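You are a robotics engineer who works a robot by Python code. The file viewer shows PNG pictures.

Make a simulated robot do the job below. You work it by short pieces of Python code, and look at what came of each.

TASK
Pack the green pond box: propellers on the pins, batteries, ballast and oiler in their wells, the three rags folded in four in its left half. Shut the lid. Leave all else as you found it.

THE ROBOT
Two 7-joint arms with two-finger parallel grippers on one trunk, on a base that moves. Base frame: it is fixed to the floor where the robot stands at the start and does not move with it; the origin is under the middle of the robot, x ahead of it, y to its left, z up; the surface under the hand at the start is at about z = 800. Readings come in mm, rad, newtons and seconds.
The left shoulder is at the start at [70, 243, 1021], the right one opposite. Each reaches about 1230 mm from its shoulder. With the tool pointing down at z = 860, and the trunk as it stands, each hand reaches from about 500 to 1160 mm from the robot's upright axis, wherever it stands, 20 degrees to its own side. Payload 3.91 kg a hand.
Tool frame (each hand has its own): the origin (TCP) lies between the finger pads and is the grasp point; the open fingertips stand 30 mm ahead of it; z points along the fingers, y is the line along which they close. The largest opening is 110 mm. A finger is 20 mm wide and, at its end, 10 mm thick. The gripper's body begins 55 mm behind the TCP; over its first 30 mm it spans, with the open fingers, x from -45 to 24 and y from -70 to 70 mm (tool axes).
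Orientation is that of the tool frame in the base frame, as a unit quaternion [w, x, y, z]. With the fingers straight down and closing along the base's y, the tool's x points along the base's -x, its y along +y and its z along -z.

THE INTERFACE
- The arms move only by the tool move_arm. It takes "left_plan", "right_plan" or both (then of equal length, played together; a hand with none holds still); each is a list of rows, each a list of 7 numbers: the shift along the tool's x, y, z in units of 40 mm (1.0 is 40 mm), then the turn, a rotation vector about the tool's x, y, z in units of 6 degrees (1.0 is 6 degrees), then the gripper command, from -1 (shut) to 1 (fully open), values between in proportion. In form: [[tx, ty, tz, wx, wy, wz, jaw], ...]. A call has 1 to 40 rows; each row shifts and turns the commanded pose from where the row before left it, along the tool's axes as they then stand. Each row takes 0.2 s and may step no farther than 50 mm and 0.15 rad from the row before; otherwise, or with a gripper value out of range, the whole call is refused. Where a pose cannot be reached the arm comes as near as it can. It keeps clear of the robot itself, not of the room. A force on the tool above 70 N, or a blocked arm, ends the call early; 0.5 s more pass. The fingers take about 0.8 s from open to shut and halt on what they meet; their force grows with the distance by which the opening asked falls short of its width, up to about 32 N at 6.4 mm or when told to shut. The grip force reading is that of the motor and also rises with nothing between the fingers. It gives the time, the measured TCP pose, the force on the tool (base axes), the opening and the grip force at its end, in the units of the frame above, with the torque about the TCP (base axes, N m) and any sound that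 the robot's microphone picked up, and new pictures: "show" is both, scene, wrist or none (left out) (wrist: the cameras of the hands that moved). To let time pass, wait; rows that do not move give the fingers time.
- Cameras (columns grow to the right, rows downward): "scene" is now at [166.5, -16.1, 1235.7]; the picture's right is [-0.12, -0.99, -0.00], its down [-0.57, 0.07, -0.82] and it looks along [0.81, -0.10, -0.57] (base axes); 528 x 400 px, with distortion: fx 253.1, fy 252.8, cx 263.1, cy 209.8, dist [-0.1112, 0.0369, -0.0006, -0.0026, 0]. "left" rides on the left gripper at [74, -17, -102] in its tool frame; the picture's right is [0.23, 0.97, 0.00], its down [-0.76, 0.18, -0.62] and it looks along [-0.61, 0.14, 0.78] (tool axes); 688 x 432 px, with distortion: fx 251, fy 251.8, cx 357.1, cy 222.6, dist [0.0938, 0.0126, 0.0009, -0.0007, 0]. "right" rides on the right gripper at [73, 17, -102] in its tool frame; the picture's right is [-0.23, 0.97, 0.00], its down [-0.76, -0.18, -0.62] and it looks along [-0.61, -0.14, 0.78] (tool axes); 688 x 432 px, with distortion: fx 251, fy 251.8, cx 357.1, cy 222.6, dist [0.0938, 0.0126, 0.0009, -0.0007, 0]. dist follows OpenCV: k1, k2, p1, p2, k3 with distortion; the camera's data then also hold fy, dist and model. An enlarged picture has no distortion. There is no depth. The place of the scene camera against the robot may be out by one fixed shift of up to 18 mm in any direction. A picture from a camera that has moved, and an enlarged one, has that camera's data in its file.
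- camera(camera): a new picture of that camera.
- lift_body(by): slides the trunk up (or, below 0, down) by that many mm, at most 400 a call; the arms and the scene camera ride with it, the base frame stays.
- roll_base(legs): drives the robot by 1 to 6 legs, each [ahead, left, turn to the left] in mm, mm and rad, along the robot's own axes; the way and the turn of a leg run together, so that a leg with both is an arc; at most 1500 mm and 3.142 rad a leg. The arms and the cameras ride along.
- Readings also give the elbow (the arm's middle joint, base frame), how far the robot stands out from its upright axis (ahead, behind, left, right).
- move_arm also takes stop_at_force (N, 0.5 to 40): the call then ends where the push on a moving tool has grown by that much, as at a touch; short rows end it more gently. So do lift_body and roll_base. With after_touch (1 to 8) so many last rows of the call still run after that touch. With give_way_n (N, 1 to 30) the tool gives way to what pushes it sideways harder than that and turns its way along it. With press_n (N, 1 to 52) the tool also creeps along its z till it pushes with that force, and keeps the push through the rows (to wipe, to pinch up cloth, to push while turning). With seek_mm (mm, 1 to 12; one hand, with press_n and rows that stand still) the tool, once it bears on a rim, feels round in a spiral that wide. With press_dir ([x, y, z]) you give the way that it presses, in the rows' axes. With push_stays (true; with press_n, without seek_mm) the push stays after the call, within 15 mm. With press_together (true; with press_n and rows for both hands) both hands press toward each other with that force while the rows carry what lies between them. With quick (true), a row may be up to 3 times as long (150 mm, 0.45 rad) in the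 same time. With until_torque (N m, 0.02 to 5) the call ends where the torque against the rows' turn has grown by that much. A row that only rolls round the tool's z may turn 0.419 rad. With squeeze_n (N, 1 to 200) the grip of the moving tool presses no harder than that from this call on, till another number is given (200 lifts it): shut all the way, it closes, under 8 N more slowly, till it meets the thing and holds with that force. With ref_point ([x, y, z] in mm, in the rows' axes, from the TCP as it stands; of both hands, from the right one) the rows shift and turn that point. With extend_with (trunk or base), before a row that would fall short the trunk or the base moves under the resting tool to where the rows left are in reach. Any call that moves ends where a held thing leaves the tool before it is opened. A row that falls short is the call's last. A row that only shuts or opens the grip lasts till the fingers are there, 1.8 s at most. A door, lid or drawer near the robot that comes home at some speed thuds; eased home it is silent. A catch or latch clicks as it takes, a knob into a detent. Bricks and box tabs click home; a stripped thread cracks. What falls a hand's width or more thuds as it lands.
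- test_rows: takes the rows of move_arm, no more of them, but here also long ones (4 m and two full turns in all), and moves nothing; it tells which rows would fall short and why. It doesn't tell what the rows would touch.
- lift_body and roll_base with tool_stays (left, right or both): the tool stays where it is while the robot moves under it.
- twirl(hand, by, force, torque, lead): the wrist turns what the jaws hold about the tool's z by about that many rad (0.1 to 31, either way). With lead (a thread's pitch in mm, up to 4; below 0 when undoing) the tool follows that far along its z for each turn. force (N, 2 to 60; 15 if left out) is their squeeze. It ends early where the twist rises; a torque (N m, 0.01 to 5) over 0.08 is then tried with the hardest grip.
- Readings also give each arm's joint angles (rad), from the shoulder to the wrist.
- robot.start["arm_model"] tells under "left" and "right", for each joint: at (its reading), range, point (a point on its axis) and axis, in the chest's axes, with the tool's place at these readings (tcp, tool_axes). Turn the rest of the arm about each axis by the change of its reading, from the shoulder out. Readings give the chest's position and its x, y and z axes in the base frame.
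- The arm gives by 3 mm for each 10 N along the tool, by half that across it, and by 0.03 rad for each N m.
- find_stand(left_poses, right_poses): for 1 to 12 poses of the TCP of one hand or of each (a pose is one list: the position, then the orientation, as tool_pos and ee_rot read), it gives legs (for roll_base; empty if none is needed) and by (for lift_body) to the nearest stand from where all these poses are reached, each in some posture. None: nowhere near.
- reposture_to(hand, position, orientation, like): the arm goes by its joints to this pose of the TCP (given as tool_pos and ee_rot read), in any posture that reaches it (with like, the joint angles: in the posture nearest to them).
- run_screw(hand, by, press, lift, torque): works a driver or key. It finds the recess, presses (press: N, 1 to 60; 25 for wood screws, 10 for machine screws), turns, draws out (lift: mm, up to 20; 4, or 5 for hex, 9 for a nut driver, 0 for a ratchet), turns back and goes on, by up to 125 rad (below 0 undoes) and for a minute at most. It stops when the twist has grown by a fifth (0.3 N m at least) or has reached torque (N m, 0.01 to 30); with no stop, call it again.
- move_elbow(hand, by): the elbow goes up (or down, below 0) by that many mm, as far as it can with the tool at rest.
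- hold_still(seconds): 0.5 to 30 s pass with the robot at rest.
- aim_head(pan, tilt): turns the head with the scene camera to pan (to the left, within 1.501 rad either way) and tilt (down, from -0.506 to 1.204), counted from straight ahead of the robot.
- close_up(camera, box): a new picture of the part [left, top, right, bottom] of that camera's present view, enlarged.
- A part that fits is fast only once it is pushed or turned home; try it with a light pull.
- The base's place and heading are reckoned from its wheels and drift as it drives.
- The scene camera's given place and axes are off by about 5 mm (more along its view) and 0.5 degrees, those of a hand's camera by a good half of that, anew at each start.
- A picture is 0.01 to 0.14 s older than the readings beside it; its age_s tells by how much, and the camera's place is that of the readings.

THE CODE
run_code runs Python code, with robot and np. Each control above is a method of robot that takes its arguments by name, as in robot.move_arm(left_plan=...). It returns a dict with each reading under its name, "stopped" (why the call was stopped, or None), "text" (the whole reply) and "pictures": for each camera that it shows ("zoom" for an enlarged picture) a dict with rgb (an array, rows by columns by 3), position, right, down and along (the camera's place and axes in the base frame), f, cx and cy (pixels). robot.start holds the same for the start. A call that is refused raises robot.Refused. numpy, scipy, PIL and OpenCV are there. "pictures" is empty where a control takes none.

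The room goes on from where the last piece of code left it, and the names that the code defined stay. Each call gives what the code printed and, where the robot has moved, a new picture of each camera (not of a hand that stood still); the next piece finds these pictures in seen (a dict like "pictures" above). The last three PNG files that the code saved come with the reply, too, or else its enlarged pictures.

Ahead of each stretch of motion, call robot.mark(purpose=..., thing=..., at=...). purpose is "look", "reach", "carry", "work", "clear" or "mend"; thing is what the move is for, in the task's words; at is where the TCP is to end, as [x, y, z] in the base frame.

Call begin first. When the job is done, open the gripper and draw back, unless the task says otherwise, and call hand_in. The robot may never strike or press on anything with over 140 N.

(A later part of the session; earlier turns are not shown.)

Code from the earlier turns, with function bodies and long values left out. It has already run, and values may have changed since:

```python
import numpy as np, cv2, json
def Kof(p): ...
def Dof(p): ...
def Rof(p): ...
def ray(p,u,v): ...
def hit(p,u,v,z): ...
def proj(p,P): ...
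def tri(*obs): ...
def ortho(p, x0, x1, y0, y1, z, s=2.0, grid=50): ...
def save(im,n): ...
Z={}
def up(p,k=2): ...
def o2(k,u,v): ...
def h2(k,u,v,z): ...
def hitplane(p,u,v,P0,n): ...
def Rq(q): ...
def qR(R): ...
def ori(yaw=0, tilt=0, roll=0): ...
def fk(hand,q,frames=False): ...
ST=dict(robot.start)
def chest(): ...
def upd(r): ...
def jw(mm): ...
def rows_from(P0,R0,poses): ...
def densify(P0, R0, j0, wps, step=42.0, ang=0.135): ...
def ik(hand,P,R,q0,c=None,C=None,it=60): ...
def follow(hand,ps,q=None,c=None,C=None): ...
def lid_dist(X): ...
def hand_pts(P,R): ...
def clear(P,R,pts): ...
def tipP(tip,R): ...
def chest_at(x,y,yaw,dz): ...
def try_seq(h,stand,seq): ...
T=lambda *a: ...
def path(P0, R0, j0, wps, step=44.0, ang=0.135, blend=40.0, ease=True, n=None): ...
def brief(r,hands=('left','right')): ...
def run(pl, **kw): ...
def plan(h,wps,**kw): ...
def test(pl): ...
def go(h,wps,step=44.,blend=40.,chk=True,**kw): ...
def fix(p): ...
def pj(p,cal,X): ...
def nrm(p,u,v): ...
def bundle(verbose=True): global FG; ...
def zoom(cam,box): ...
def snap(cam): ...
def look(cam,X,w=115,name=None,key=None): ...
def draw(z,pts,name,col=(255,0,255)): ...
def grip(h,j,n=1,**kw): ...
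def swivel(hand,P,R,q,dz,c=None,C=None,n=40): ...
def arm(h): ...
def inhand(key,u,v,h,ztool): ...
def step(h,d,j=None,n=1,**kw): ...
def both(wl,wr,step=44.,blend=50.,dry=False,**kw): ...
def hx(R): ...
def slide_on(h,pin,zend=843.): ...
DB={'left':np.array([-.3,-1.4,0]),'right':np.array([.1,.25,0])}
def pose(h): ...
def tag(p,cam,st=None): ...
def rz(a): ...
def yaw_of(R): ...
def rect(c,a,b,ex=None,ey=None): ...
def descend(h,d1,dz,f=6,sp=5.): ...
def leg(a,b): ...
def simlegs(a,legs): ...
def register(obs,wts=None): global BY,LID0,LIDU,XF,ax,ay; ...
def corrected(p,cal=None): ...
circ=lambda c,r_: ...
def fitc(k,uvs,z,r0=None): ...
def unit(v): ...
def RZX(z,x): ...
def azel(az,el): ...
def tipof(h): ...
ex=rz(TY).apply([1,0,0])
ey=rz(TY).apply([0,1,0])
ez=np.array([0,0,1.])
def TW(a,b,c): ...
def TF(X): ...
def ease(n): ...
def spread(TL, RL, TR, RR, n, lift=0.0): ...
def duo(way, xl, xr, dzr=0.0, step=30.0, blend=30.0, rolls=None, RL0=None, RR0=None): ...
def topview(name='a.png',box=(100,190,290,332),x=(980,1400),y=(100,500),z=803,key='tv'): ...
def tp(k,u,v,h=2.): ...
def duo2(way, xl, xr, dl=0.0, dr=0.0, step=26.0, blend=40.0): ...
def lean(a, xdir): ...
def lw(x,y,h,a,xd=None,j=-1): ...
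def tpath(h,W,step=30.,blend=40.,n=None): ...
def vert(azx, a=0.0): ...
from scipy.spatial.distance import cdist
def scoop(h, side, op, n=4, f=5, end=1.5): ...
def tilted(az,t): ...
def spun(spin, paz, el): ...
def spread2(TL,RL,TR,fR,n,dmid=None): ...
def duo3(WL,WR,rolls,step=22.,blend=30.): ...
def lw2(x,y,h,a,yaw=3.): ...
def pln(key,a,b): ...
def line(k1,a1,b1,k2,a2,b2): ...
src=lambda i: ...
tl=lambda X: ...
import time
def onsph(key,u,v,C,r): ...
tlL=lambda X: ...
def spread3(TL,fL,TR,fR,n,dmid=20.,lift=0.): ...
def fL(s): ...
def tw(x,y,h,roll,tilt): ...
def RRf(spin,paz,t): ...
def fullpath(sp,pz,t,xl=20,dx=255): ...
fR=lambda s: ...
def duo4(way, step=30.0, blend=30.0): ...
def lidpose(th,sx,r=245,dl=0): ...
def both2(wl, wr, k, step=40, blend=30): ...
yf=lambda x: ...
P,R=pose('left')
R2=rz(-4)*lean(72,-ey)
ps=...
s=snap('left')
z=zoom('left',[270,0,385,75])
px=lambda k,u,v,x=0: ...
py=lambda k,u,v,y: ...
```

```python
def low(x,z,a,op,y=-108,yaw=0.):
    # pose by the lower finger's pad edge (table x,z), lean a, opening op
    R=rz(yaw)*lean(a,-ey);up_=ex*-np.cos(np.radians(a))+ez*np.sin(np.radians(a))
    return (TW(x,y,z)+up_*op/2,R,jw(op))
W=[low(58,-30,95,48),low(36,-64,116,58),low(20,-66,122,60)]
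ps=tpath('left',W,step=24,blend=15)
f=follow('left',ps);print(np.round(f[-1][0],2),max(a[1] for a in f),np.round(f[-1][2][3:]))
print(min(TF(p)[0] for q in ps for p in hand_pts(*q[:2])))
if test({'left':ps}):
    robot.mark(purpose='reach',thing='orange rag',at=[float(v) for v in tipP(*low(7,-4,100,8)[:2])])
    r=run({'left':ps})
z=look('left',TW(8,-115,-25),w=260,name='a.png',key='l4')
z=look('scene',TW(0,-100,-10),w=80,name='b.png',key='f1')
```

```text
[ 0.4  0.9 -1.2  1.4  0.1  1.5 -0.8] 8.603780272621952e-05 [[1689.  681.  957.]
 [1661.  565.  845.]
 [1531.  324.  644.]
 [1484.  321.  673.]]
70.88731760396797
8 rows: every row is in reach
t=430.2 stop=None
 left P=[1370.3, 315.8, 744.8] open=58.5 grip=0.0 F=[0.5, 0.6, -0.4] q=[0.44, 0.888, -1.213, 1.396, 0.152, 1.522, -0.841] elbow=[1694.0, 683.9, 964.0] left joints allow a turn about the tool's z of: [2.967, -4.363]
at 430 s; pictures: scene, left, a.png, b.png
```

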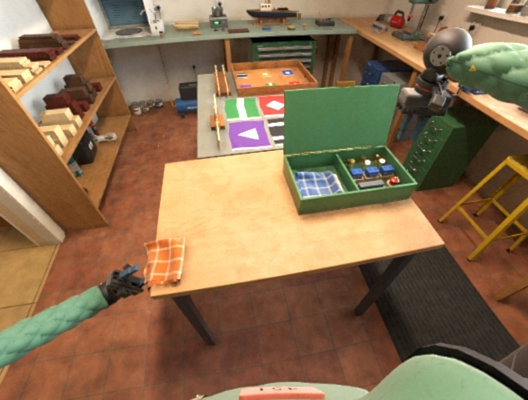

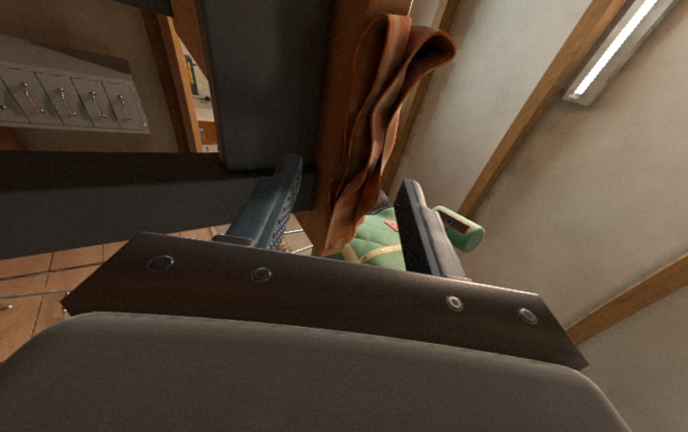

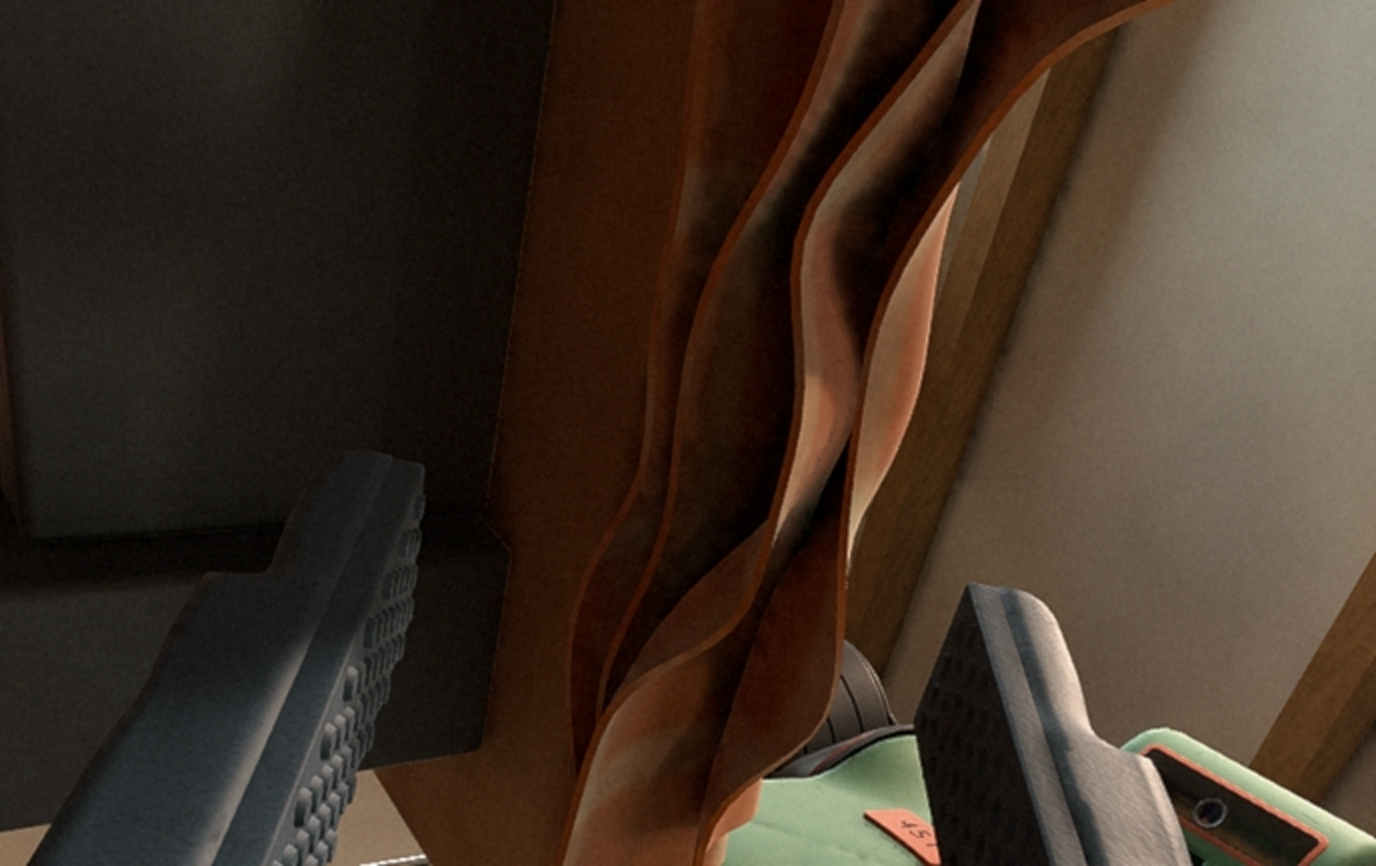

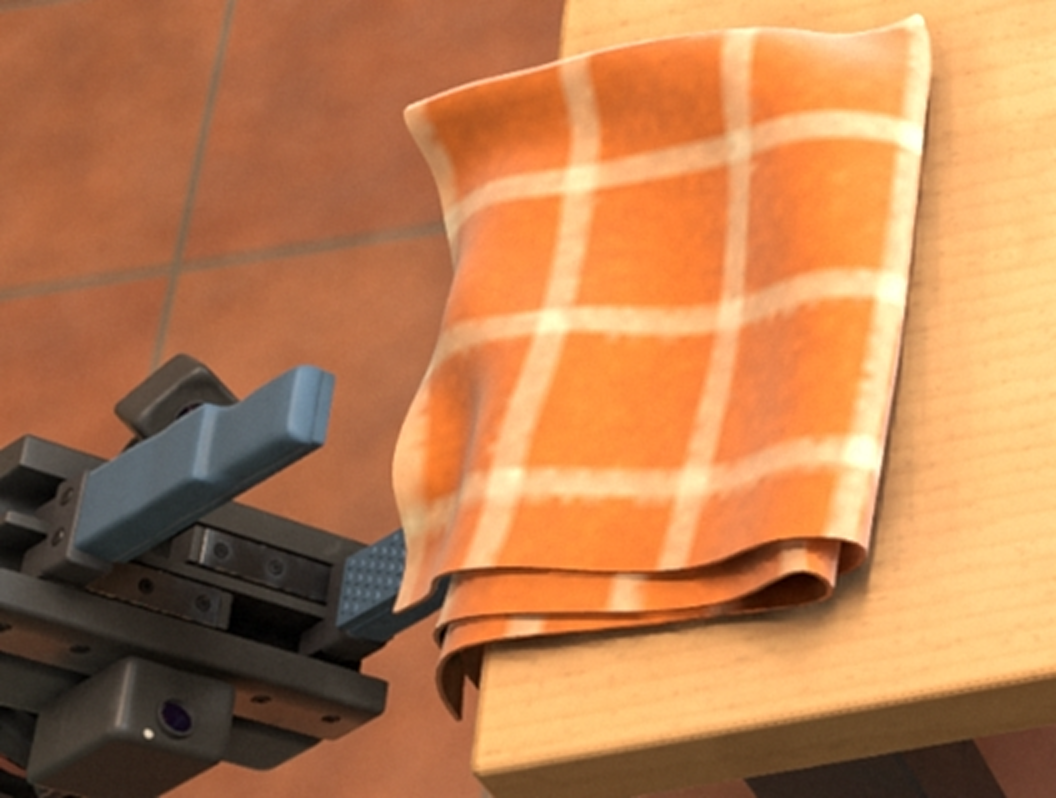

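```python
s=zoom('left',[250,0,490,280]);Z['l5']=s;save(up(s),'a.png')
hems={'bottom':[(697,20),(685,150),(662,300),(645,400),(640,480),(590,570),(572,650)],'third':[(835,10),(785,150),(705,300),(678,400),(668,520),(625,620),(600,700)],'second':[(960,15),(840,165),(797,270),(800,400),(775,530),(730,630),(620,690)],'top':[(1080,45),(960,165),(890,290),(858,400),(845,540),(835,690)]}
for n,L in hems.items():
    print(n)
    for uv in L: print('  ',uv,[list(py('l4',*uv,y)[[0,2]]) for y in(-130,-108,-85)])
print(TF(np.array(Z['l4']['position'])))
for y in(-130,-108,-85): print(y,'under edge',proj(Z['l4'],TW(0,y,-28))[0]*2,'top edge',proj(Z['l4'],TW(0,y,0))[0]*2)
```

```text
bottom
   (697, 20) [[np.float64(-171.7), np.float64(84.9)], [np.float64(-305.3), np.float64(174.0)], [np.float64(-445.0), np.float64(267.1)]]
   (685, 150) [[np.float64(-58.1), np.float64(11.7)], [np.float64(-143.5), np.float64(69.7)], [np.float64(-232.7), np.float64(130.3)]]
   (662, 300) [[np.float64(6.6), np.float64(-31.3)], [np.float64(-51.3), np.float64(8.4)], [np.float64(-111.7), np.float64(49.9)]]
   (645, 400) [[np.float64(33.0), np.float64(-49.1)], [np.float64(-13.6), np.float64(-16.9)], [np.float64(-62.3), np.float64(16.7)]]
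   (640, 480) [[np.float64(49.0), np.float64(-58.9)], [np.float64(9.2), np.float64(-30.9)], [np.float64(-32.4), np.float64(-1.7)]]
   (590, 570) [[np.float64(62.7), np.float64(-71.4)], [np.float64(28.7), np.float64(-48.8)], [np.float64(-6.9), np.float64(-25.1)]]
   (572, 650) [[np.float64(72.7), np.float64(-78.3)], [np.float64(43.0), np.float64(-58.6)], [np.float64(11.9), np.float64(-38.0)]]
third
   (835, 10) [[np.float64(-221.5), np.float64(165.1)], [np.float64(-376.3), np.float64(288.2)], [np.float64(-538.1), np.float64(417.0)]]
   (785, 150) [[np.float64(-64.3), np.float64(36.6)], [np.float64(-152.2), np.float64(105.1)], [np.float64(-244.2), np.float64(176.8)]]
   (705, 300) [[np.float64(6.2), np.float64(-24.9)], [np.float64(-51.8), np.float64(17.5)], [np.float64(-112.4), np.float64(61.8)]]
   (678, 400) [[np.float64(33.2), np.float64(-45.2)], [np.float64(-13.4), np.float64(-11.4)], [np.float64(-62.0), np.float64(23.9)]]
   (668, 520) [[np.float64(56.1), np.float64(-60.2)], [np.float64(19.4), np.float64(-32.8)], [np.float64(-19.1), np.float64(-4.2)]]
   (625, 620) [[np.float64(69.9), np.float64(-72.3)], [np.float64(38.9), np.float64(-50.0)], [np.float64(6.6), np.float64(-26.8)]]
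   (600, 700) [[np.float64(78.8), np.float64(-79.3)], [np.float64(51.6), np.float64(-60.1)], [np.float64(23.3), np.float64(-39.9)]]
second
   (960, 15) [[np.float64(-256.6), np.float64(246.5)], [np.float64(-426.3), np.float64(404.3)], [np.float64(-603.7), np.float64(569.2)]]
   (840, 165) [[np.float64(-58.2), np.float64(44.6)], [np.float64(-143.5), np.float64(116.5)], [np.float64(-232.8), np.float64(191.7)]]
   (797, 270) [[np.float64(-5.3), np.float64(-2.6)], [np.float64(-68.2), np.float64(49.3)], [np.float64(-133.9), np.float64(103.6)]]
   (800, 400) [[np.float64(33.8), np.float64(-29.9)], [np.float64(-12.4), np.float64(10.3)], [np.float64(-60.8), np.float64(52.4)]]
   (775, 530) [[np.float64(59.2), np.float64(-50.8)], [np.float64(23.7), np.float64(-19.4)], [np.float64(-13.3), np.float64(13.4)]]
   (730, 630) [[np.float64(72.9), np.float64(-64.6)], [np.float64(43.2), np.float64(-39.0)], [np.float64(12.2), np.float64(-12.3)]]
   (620, 690) [[np.float64(78.0), np.float64(-77.3)], [np.float64(50.6), np.float64(-57.2)], [np.float64(21.9), np.float64(-36.2)]]
top
   (1080, 45) [[np.float64(-239.0), np.float64(289.5)], [np.float64(-401.2), np.float64(465.5)], [np.float64(-570.8), np.float64(649.6)]]
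   (960, 165) [[np.float64(-66.3), np.float64(80.9)], [np.float64(-155.1), np.float64(168.3)], [np.float64(-248.0), np.float64(259.7)]]
   (890, 290) [[np.float64(0.9), np.float64(9.2)], [np.float64(-59.4), np.float64(66.1)], [np.float64(-122.3), np.float64(125.6)]]
   (858, 400) [[np.float64(34.1), np.float64(-22.0)], [np.float64(-12.0), np.float64(21.6)], [np.float64(-60.2), np.float64(67.2)]]
   (845, 540) [[np.float64(61.9), np.float64(-44.8)], [np.float64(27.6), np.float64(-10.9)], [np.float64(-8.3), np.float64(24.6)]]
   (835, 690) [[np.float64(81.9), np.float64(-60.9)], [np.float64(56.2), np.float64(-33.8)], [np.float64(29.2), np.float64(-5.5)]]
[ 142.6 -181.8 -124.6]
-130 under edge [657.2 278.9] top edge [833.8 285.1]
-108 under edge [624.2 445.7] top edge [791.4 438.5]
-85 under edge [594.5 595.7] top edge [752.8 578.1]
at 430 s; pictures: a.png
```

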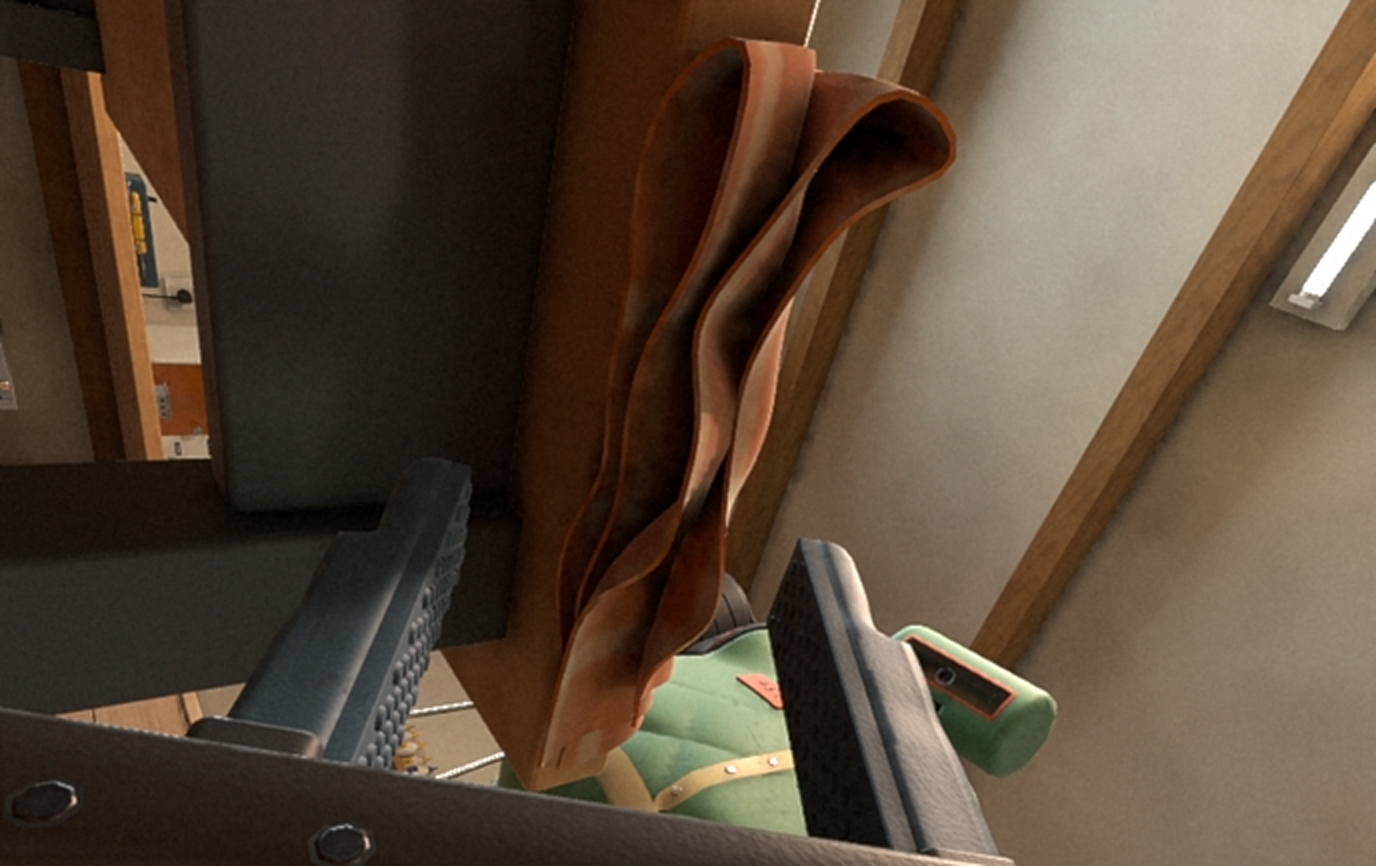

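```python
W=[low(2,-50,119,60),low(-2,-36,115,60),low(3,-30,112,60),low(4.5,-26,111,60)]
ps=tpath('left',W,step=9,blend=4)
robot.mark(purpose='reach',thing='orange rag',at=[float(v) for v in ps[-1][0]])
if test({'left':ps}): r=run({'left':ps})
z=look('left',TW(8,-115,-20),w=230,name='a.png',key='l4')
z=look('scene',TW(0,-100,-10),w=80,name='b.png',key='f1')
```

```text
7 rows: every row is in reach
t=432.1 stop=None
 left P=[1350.5, 313.9, 790.0] open=60.1 grip=6.0 F=[-4.2, -0.4, -10.5] q=[0.492, 0.995, -1.225, 1.581, 0.058, 1.278, -0.791] elbow=[1730.0, 691.0, 1011.0] left joints allow a turn about the tool's z of: [3.142, -4.363]
at 432 s; pictures: scene, left, a.png, b.png
```

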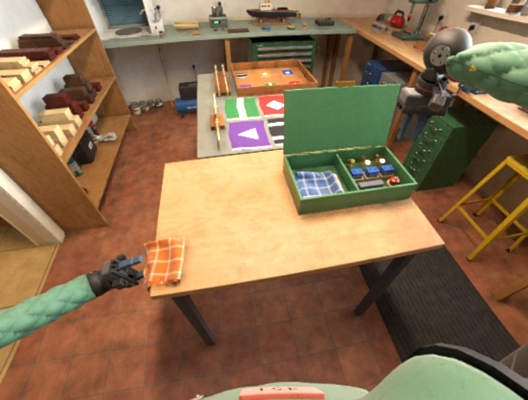

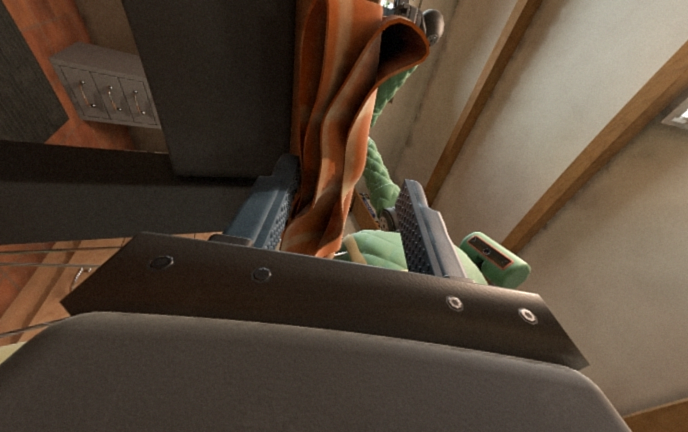

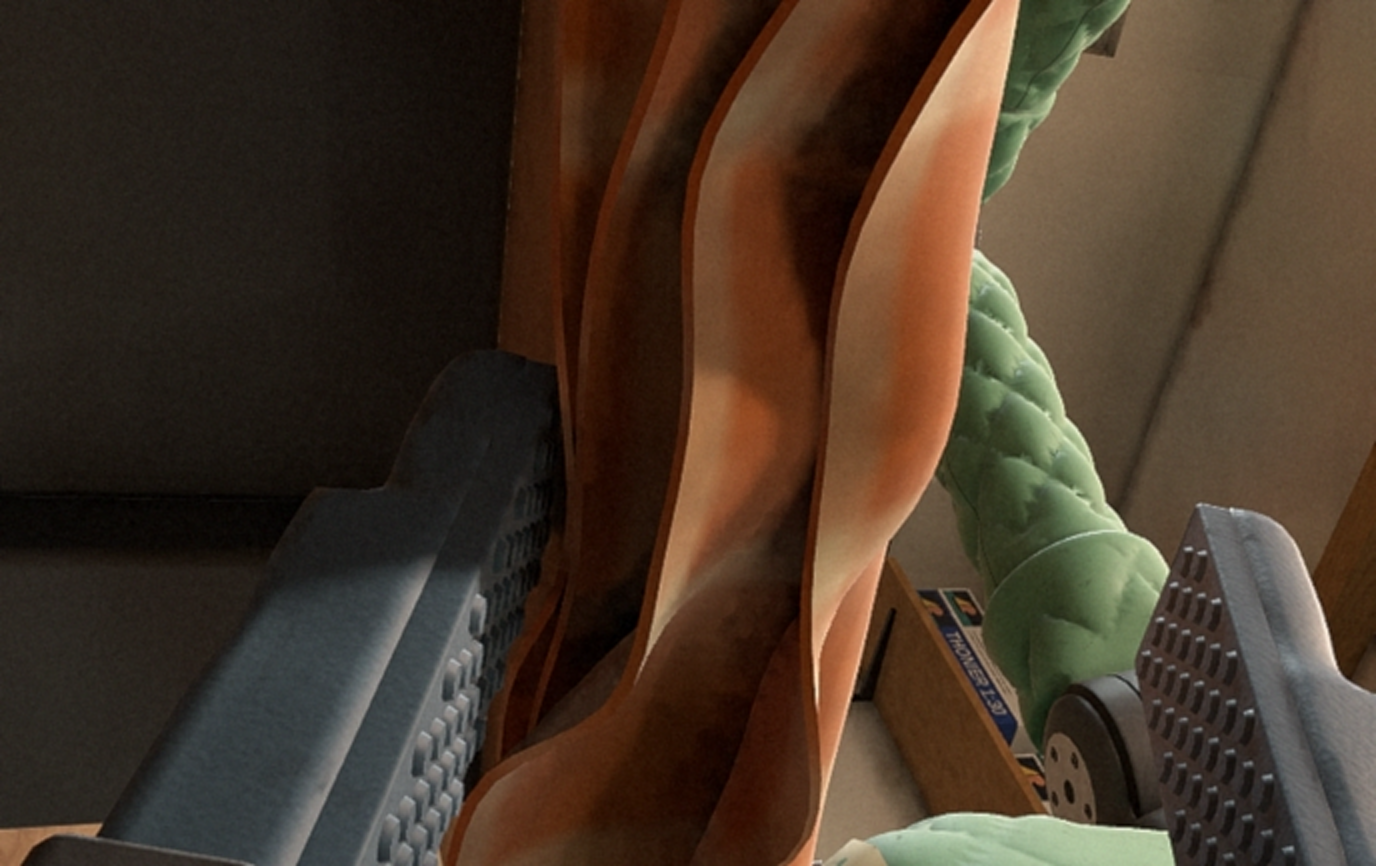

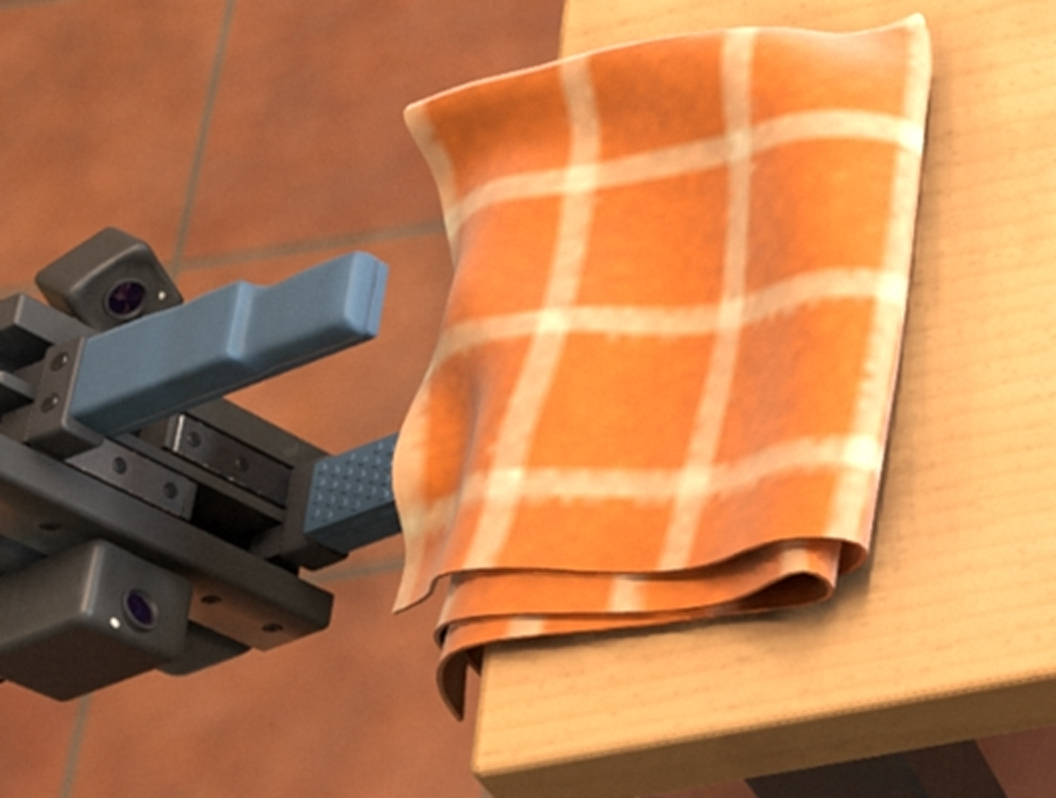

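```python
P,R=pose('left');yl=R.apply([0,1,0]);print(yl)
edge=lambda: TF(tipof('left')-pose('left')[1].apply([0,1,0])*np.sign(pose('left')[1].apply([0,1,0])[2])*ST['left_opening']/2)
print(np.round(edge(),1),DB)
# the table's side as this camera saw it
for k,uv in[('l5',(684,20)),('l5',(815,20)),('l5',(528,788))]: print(k,[np.round(TF(hitplane(*o2(k,*uv),TW(0,0,h),ez)),1) for h in(0,-28)])
for k,uv in[('l3',(618,30)),('l3',(1120,80))]: print(k,[np.round(TF(hitplane(*o2(k,*uv),TW(0,0,h),ez)),1) for h in(0,-28)])
print('under edge',[np.round(TF(x),1) for x in line('l3',(622,2),(616,58),'l5',(686,2),(682,55))])
print('top edge',[np.round(TF(x),1) for x in line('l3',(1135,2),(1110,150),'l5',(820,2),(806,42))])
print('scene edge',tp('f1',560,50,0),tp('f1',482,650,0),tp('f1',474,775,0))
```

```text
[0.3 0.  0.9]
[   2.7 -108.   -28.7] {'left': array([-0.3, -1.4,  0. ]), 'right': array([0.1, 0.2, 0. ])}
l5 [array([ -39.2, -185.5,    0. ]), array([   1.6, -184.7,  -28. ])]
l5 [array([   0.7, -190.2,    0. ]), array([  32.6, -188.3,  -28. ])]
l5 [array([-40.2,  49.4,   0. ]), array([  0.9,  -2.5, -28. ])]
l3 [array([  65.2, -190.9,    0. ]), array([   2.7, -185.7,  -28. ])]
l3 [array([   8.3, -189.9,    0. ]), array([ -83.1, -184.2,  -28. ])]
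under edge [array([   1.7, -186.8,  -28.4]), array([   2.1, -184.6,  -28.2])]
top edge [array([   2.6, -192.5,   -1.7]), array([   2. , -186.8,   -1.8])]
scene edge [   1.6 -194.5    0. ] [  2.5 -28.7   0. ] [0.8 0.7 0. ]
at 432 s; pictures: none, as the robot has not moved
```

```python
def curve(k1,L1,k2,L2):
    out=[];L2=np.array(L2,float);t=np.linspace(0,len(L2)-1,200);C=np.c_[np.interp(t,range(len(L2)),L2[:,0]),np.interp(t,range(len(L2)),L2[:,1])]
    for a in L1:
        best=min((T((k1,*a),(k2,*c)) for c in C),key=lambda r:r[1][0]);out.append((np.round(TF(best[0]),1).tolist(),best[1][0]))
    return out
print(curve('l4',[(557,100),(557,250),(562,380),(570,500)],'l5',[(637,180),(622,300),(610,380),(603,470),(580,510),(562,560),(563,630)]))
print(curve('l4',[(635,120),(595,250),(580,380),(575,540)],'l5',[(725,180),(675,295),(635,380),(622,480),(605,550),(578,620)]))
print(curve('l4',[(700,150),(688,300),(680,450),(650,620)],'l5',[(800,175),(720,290),(698,350),(695,440),(680,520),(650,570),(590,610)]))
```

```text
[([8.0, -143.2, -33.7], 0.1), ([7.3, -130.7, -32.4], 0.0), ([7.1, -118.8, -30.9], 0.1), ([4.3, -104.6, -28.2], 0.0)]
[([18.0, -145.7, -30.0], 0.1), ([15.6, -134.5, -31.3], 0.1), ([15.2, -122.8, -31.2], 0.1), ([15.6, -107.3, -30.2], 0.0)]
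[([26.2, -146.9, -27.3], 0.0), ([26.1, -135.6, -26.5], 0.1), ([30.3, -125.1, -26.6], 0.1), ([33.9, -111.5, -28.1], 0.1)]
at 432 s; pictures: none, as the robot has not moved
```

```python
W=[low(4,-30.5,111,60,y=-112),low(8,-29,110,60,y=-114),low(12,-24,108,58,y=-114),low(15,-17,105,54,y=-114)]
ps=[(tipP(t,R),R,j) for t,R,j in W]
robot.mark(purpose='work',thing='orange rag',at=[float(v) for v in ps[-1][0]])
r=run({'left':ps})
print(np.round(edge(),1))
z=look('left',TW(12,-115,-12),w=230,name='a.png',key='l4')
z=look('scene',TW(0,-100,-10),w=80,name='b.png',key='f1')
```

```text
t=433.5 stop=None
 left P=[1362.4, 308.1, 804.0] open=54.6 grip=0.1 F=[0.4, 0.5, -0.3] q=[0.522, 1.035, -1.23, 1.613, 0.019, 1.223, -0.747] elbow=[1742.0, 693.0, 1032.0] left joints allow a turn about the tool's z of: [3.142, -4.189]
[  16.5 -114.4  -15.1]
at 434 s; pictures: scene, left, a.png, b.png
```

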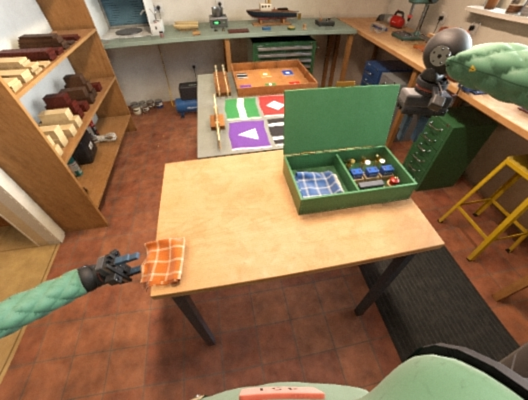

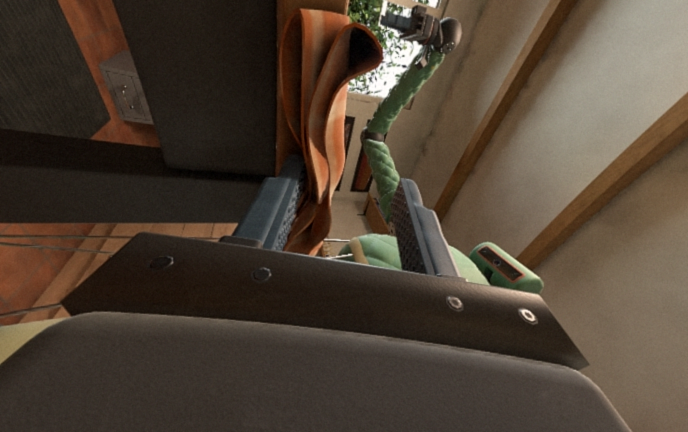

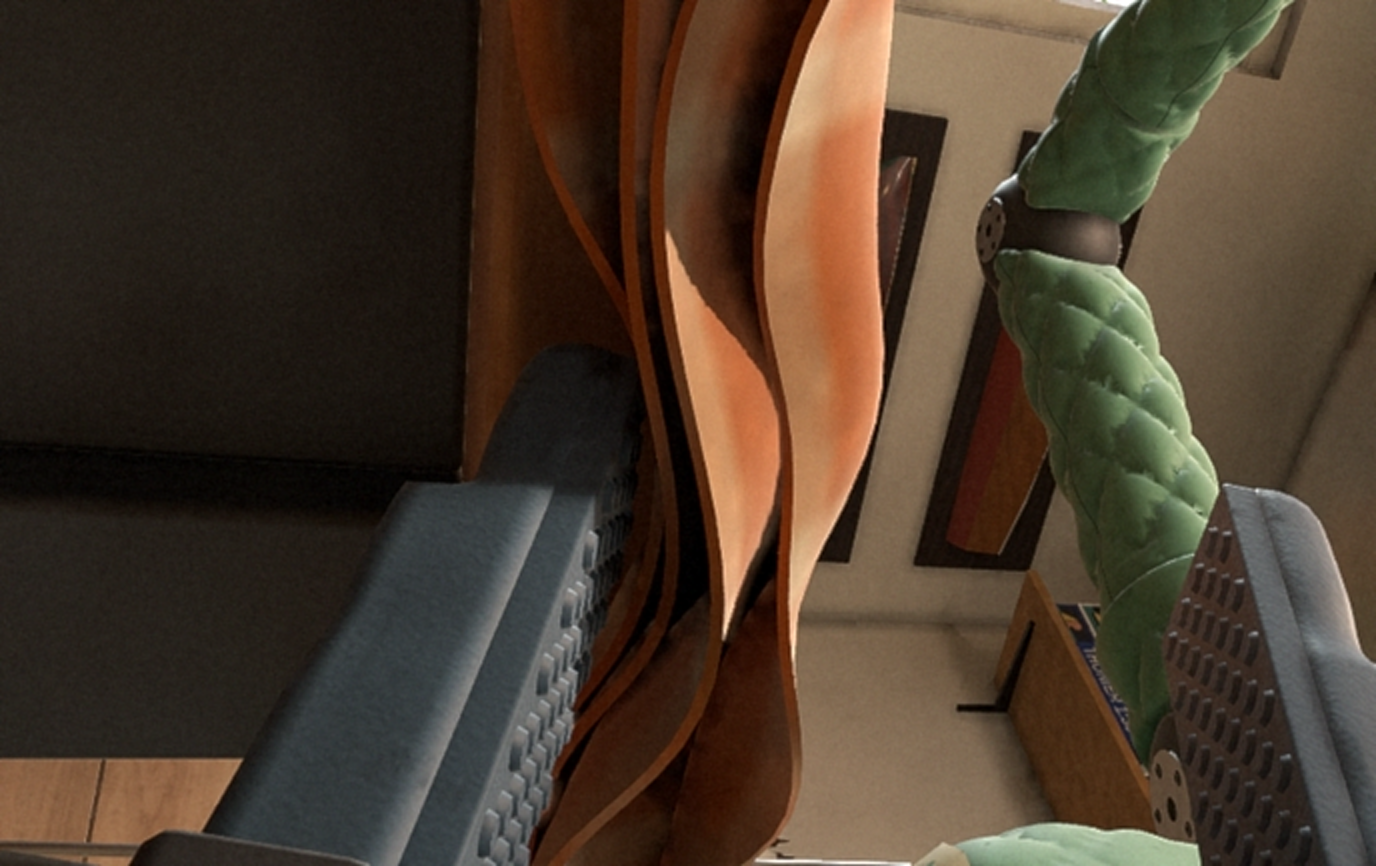

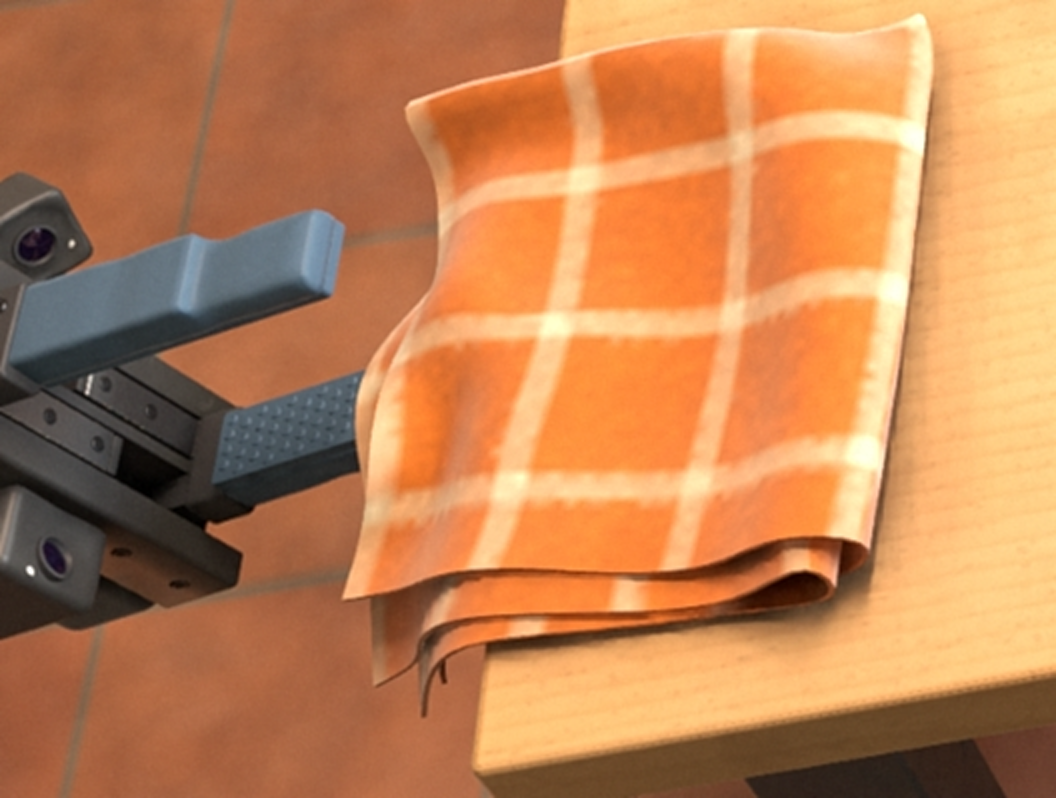

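```python
W=[low(15,-9,101,44,y=-112),low(13,-3,97,32,y=-110),low(11,0,94,18,y=-109),low(11,1,93,8,y=-109)]
ps=[(tipP(t,R),R,j) for t,R,j in W]
robot.mark(purpose='reach',thing='orange rag',at=[float(v) for v in ps[-1][0]])
r=run({'left':ps[:3]})
z=look('left',TW(22,-115,4),w=200,name='a.png',key='l4')
z=look('scene',TW(0,-100,-10),w=80,name='b.png',key='f1')
```

```text
t=434.9 stop=None
 left P=[1351.0, 313.0, 808.8] open=17.6 grip=0.2 F=[0.7, 0.3, -0.1] q=[0.59, 1.094, -1.29, 1.707, -0.101, 1.037, -0.682] elbow=[1759.0, 694.0, 1066.0] left joints allow a turn about the tool's z of: [3.142, -4.189]
at 435 s; pictures: scene, left, a.png, b.png
```

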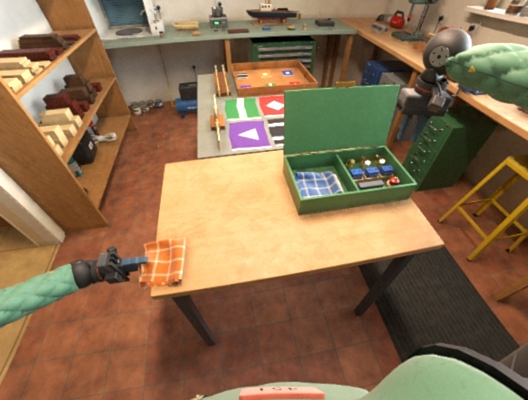

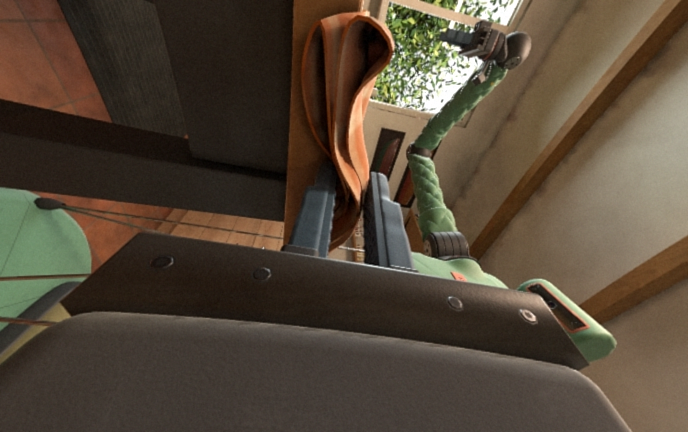

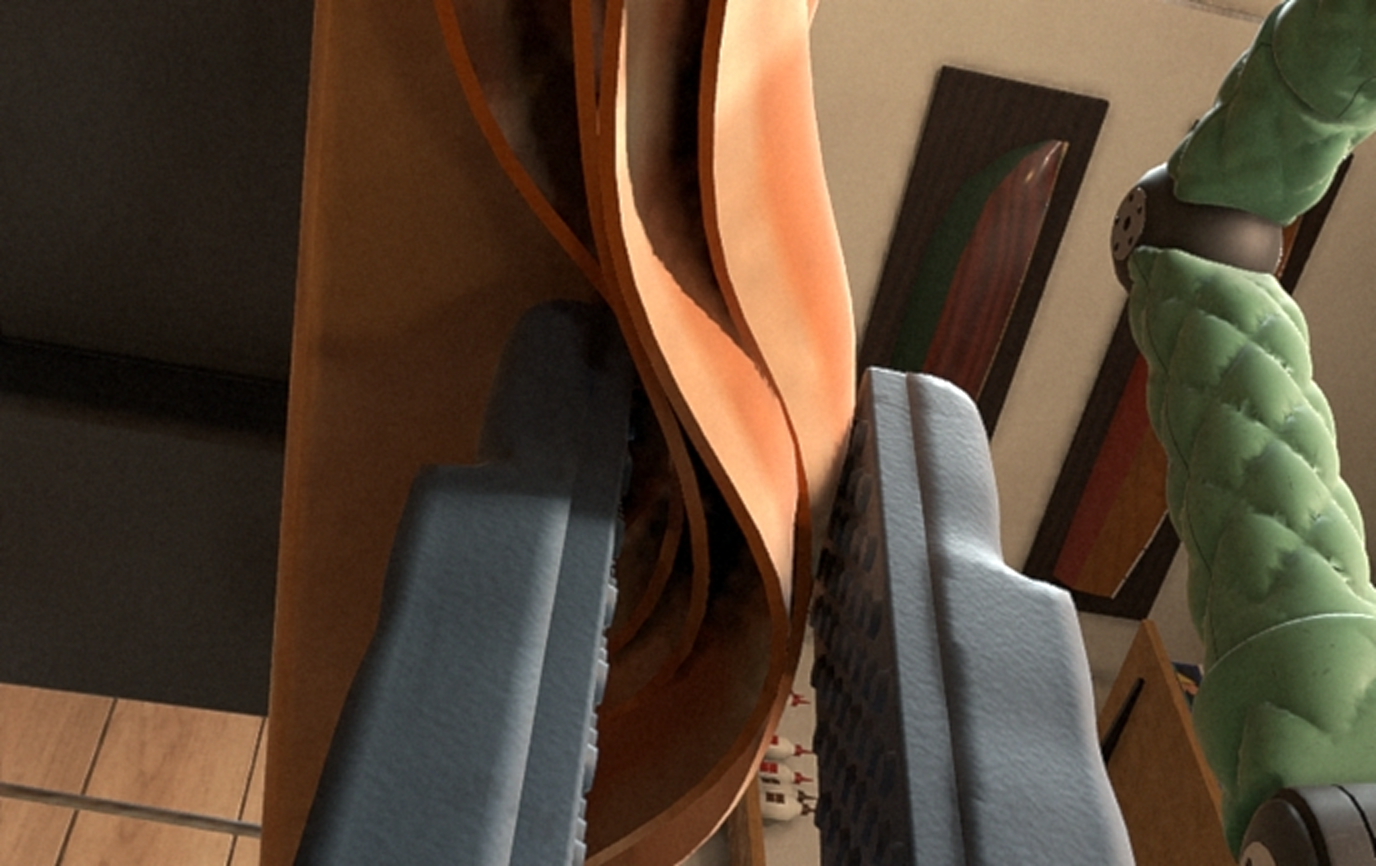

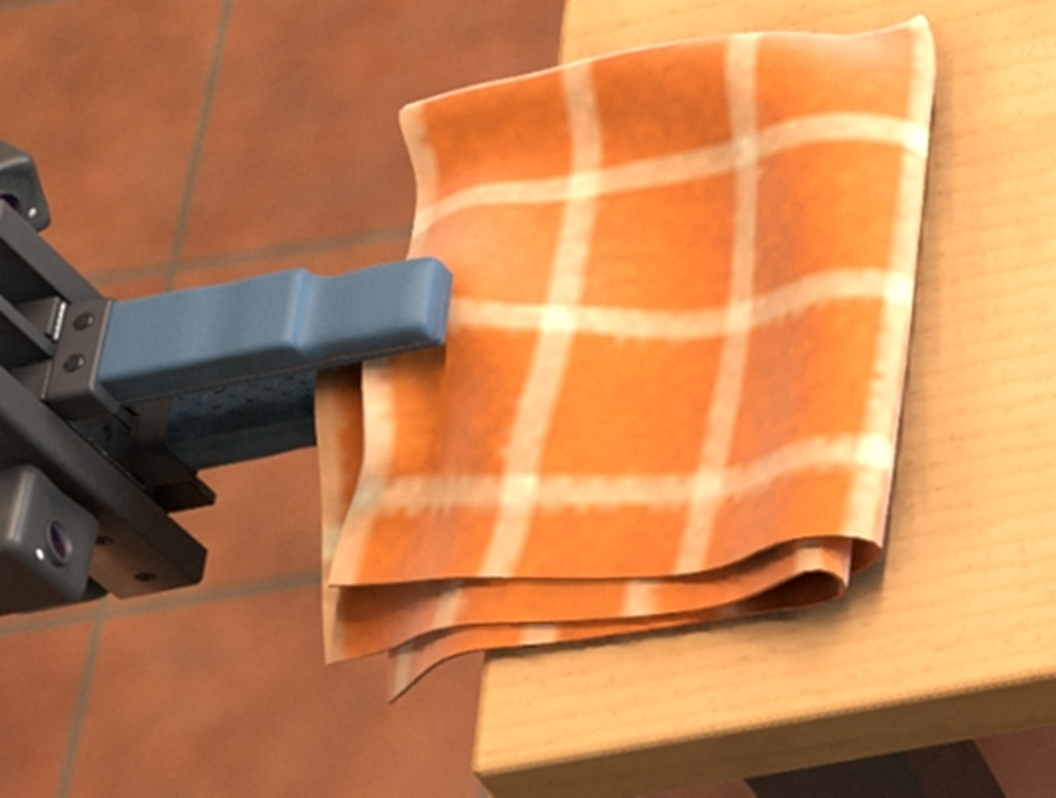

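```python
W=[low(9,1,93,9,y=-109)]
ps=[(tipP(t,R),R,j) for t,R,j in W];ps.append((ps[0][0]-ez*1.5,ps[0][1],-1))
robot.mark(purpose='reach',thing='orange rag',at=[float(v) for v in ps[-1][0]])
r=run({'left':ps});r=grip('left',-1)
lp=lambda x,y,z,a,yaw=0:(np.array([x,y,z],float),rz(yaw)*lean(a,-ey),-1)
W=[(TW(0,-109,48),lean(74,-ey),-1),(TW(-45,-112,115),rz(1)*lean(50,-ey),-1),(TW(-150,-150,205),rz(2)*lean(36,-ey),-1),lp(900,95,1030,32,3),lp(760,58,1025,30,3),lp(708,52,990,28,3)]
ps=tpath('left',W,step=34,blend=45)
fo=follow('left',ps);cl=[clear(P,R,f[2]) for (P,R,j),f in zip(ps,fo)];print(min(map(min,cl)),np.round(fo[-1][0],2))
dr=min(cdist(hand_pts(*p[:2]),hand_pts(*pose('right'))).min() for p in ps);print(dr)
if ST['left_opening']>3 and min(map(min,cl))>12 and dr>50 and test({'left':ps}):
    robot.mark(purpose='carry',thing='orange rag',at=[float(v) for v in ps[-1][0]])
    r=run({'left':ps})
time.sleep(1.0)
z=look('scene',np.array([720,52,900.]),w=110,name='a.png',key='f1')
s=snap('left');save(up(s),'b.png');Z['l1']=s
z=look('right',np.array([720,52,880.]),w=300,name='c.png',key='r1')
```

```text
t=436.2 stop=None
 left P=[1348.4, 312.6, 803.1] open=4.3 grip=32.1 F=[0.3, 0.2, -0.1] q=[0.595, 1.091, -1.299, 1.707, -0.122, 1.018, -0.668] elbow=[1759.0, 692.0, 1065.0] left joints allow a turn about the tool's z of: [3.142, -4.189]
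t=436.6 stop=None
 left P=[1348.4, 312.6, 803.1] open=4.3 grip=32.4 F=[0.4, 0.2, -0.1] q=[0.595, 1.091, -1.299, 1.707, -0.122, 1.018, -0.668] elbow=[1759.0, 692.0, 1065.0] left joints allow a turn about the tool's z of: [3.142, -4.189]
61 [ 1.5 -0.1 -1.7  1.2 -1.4  0.9  1.2]
99.49559852755938
26 rows: every row is in reach
t=442.4 stop=None
 left P=[722.7, 55.8, 1020.4] open=4.3 grip=31.7 F=[0.0, -0.3, 0.0] q=[1.543, -0.037, -1.712, 1.274, -1.436, 0.942, 1.299] elbow=[1271.0, 278.0, 1267.0] left joints allow a turn about the tool's z of: [4.189, -1.745]
at 443 s; pictures: scene, left, a.png, b.png, c.png
```

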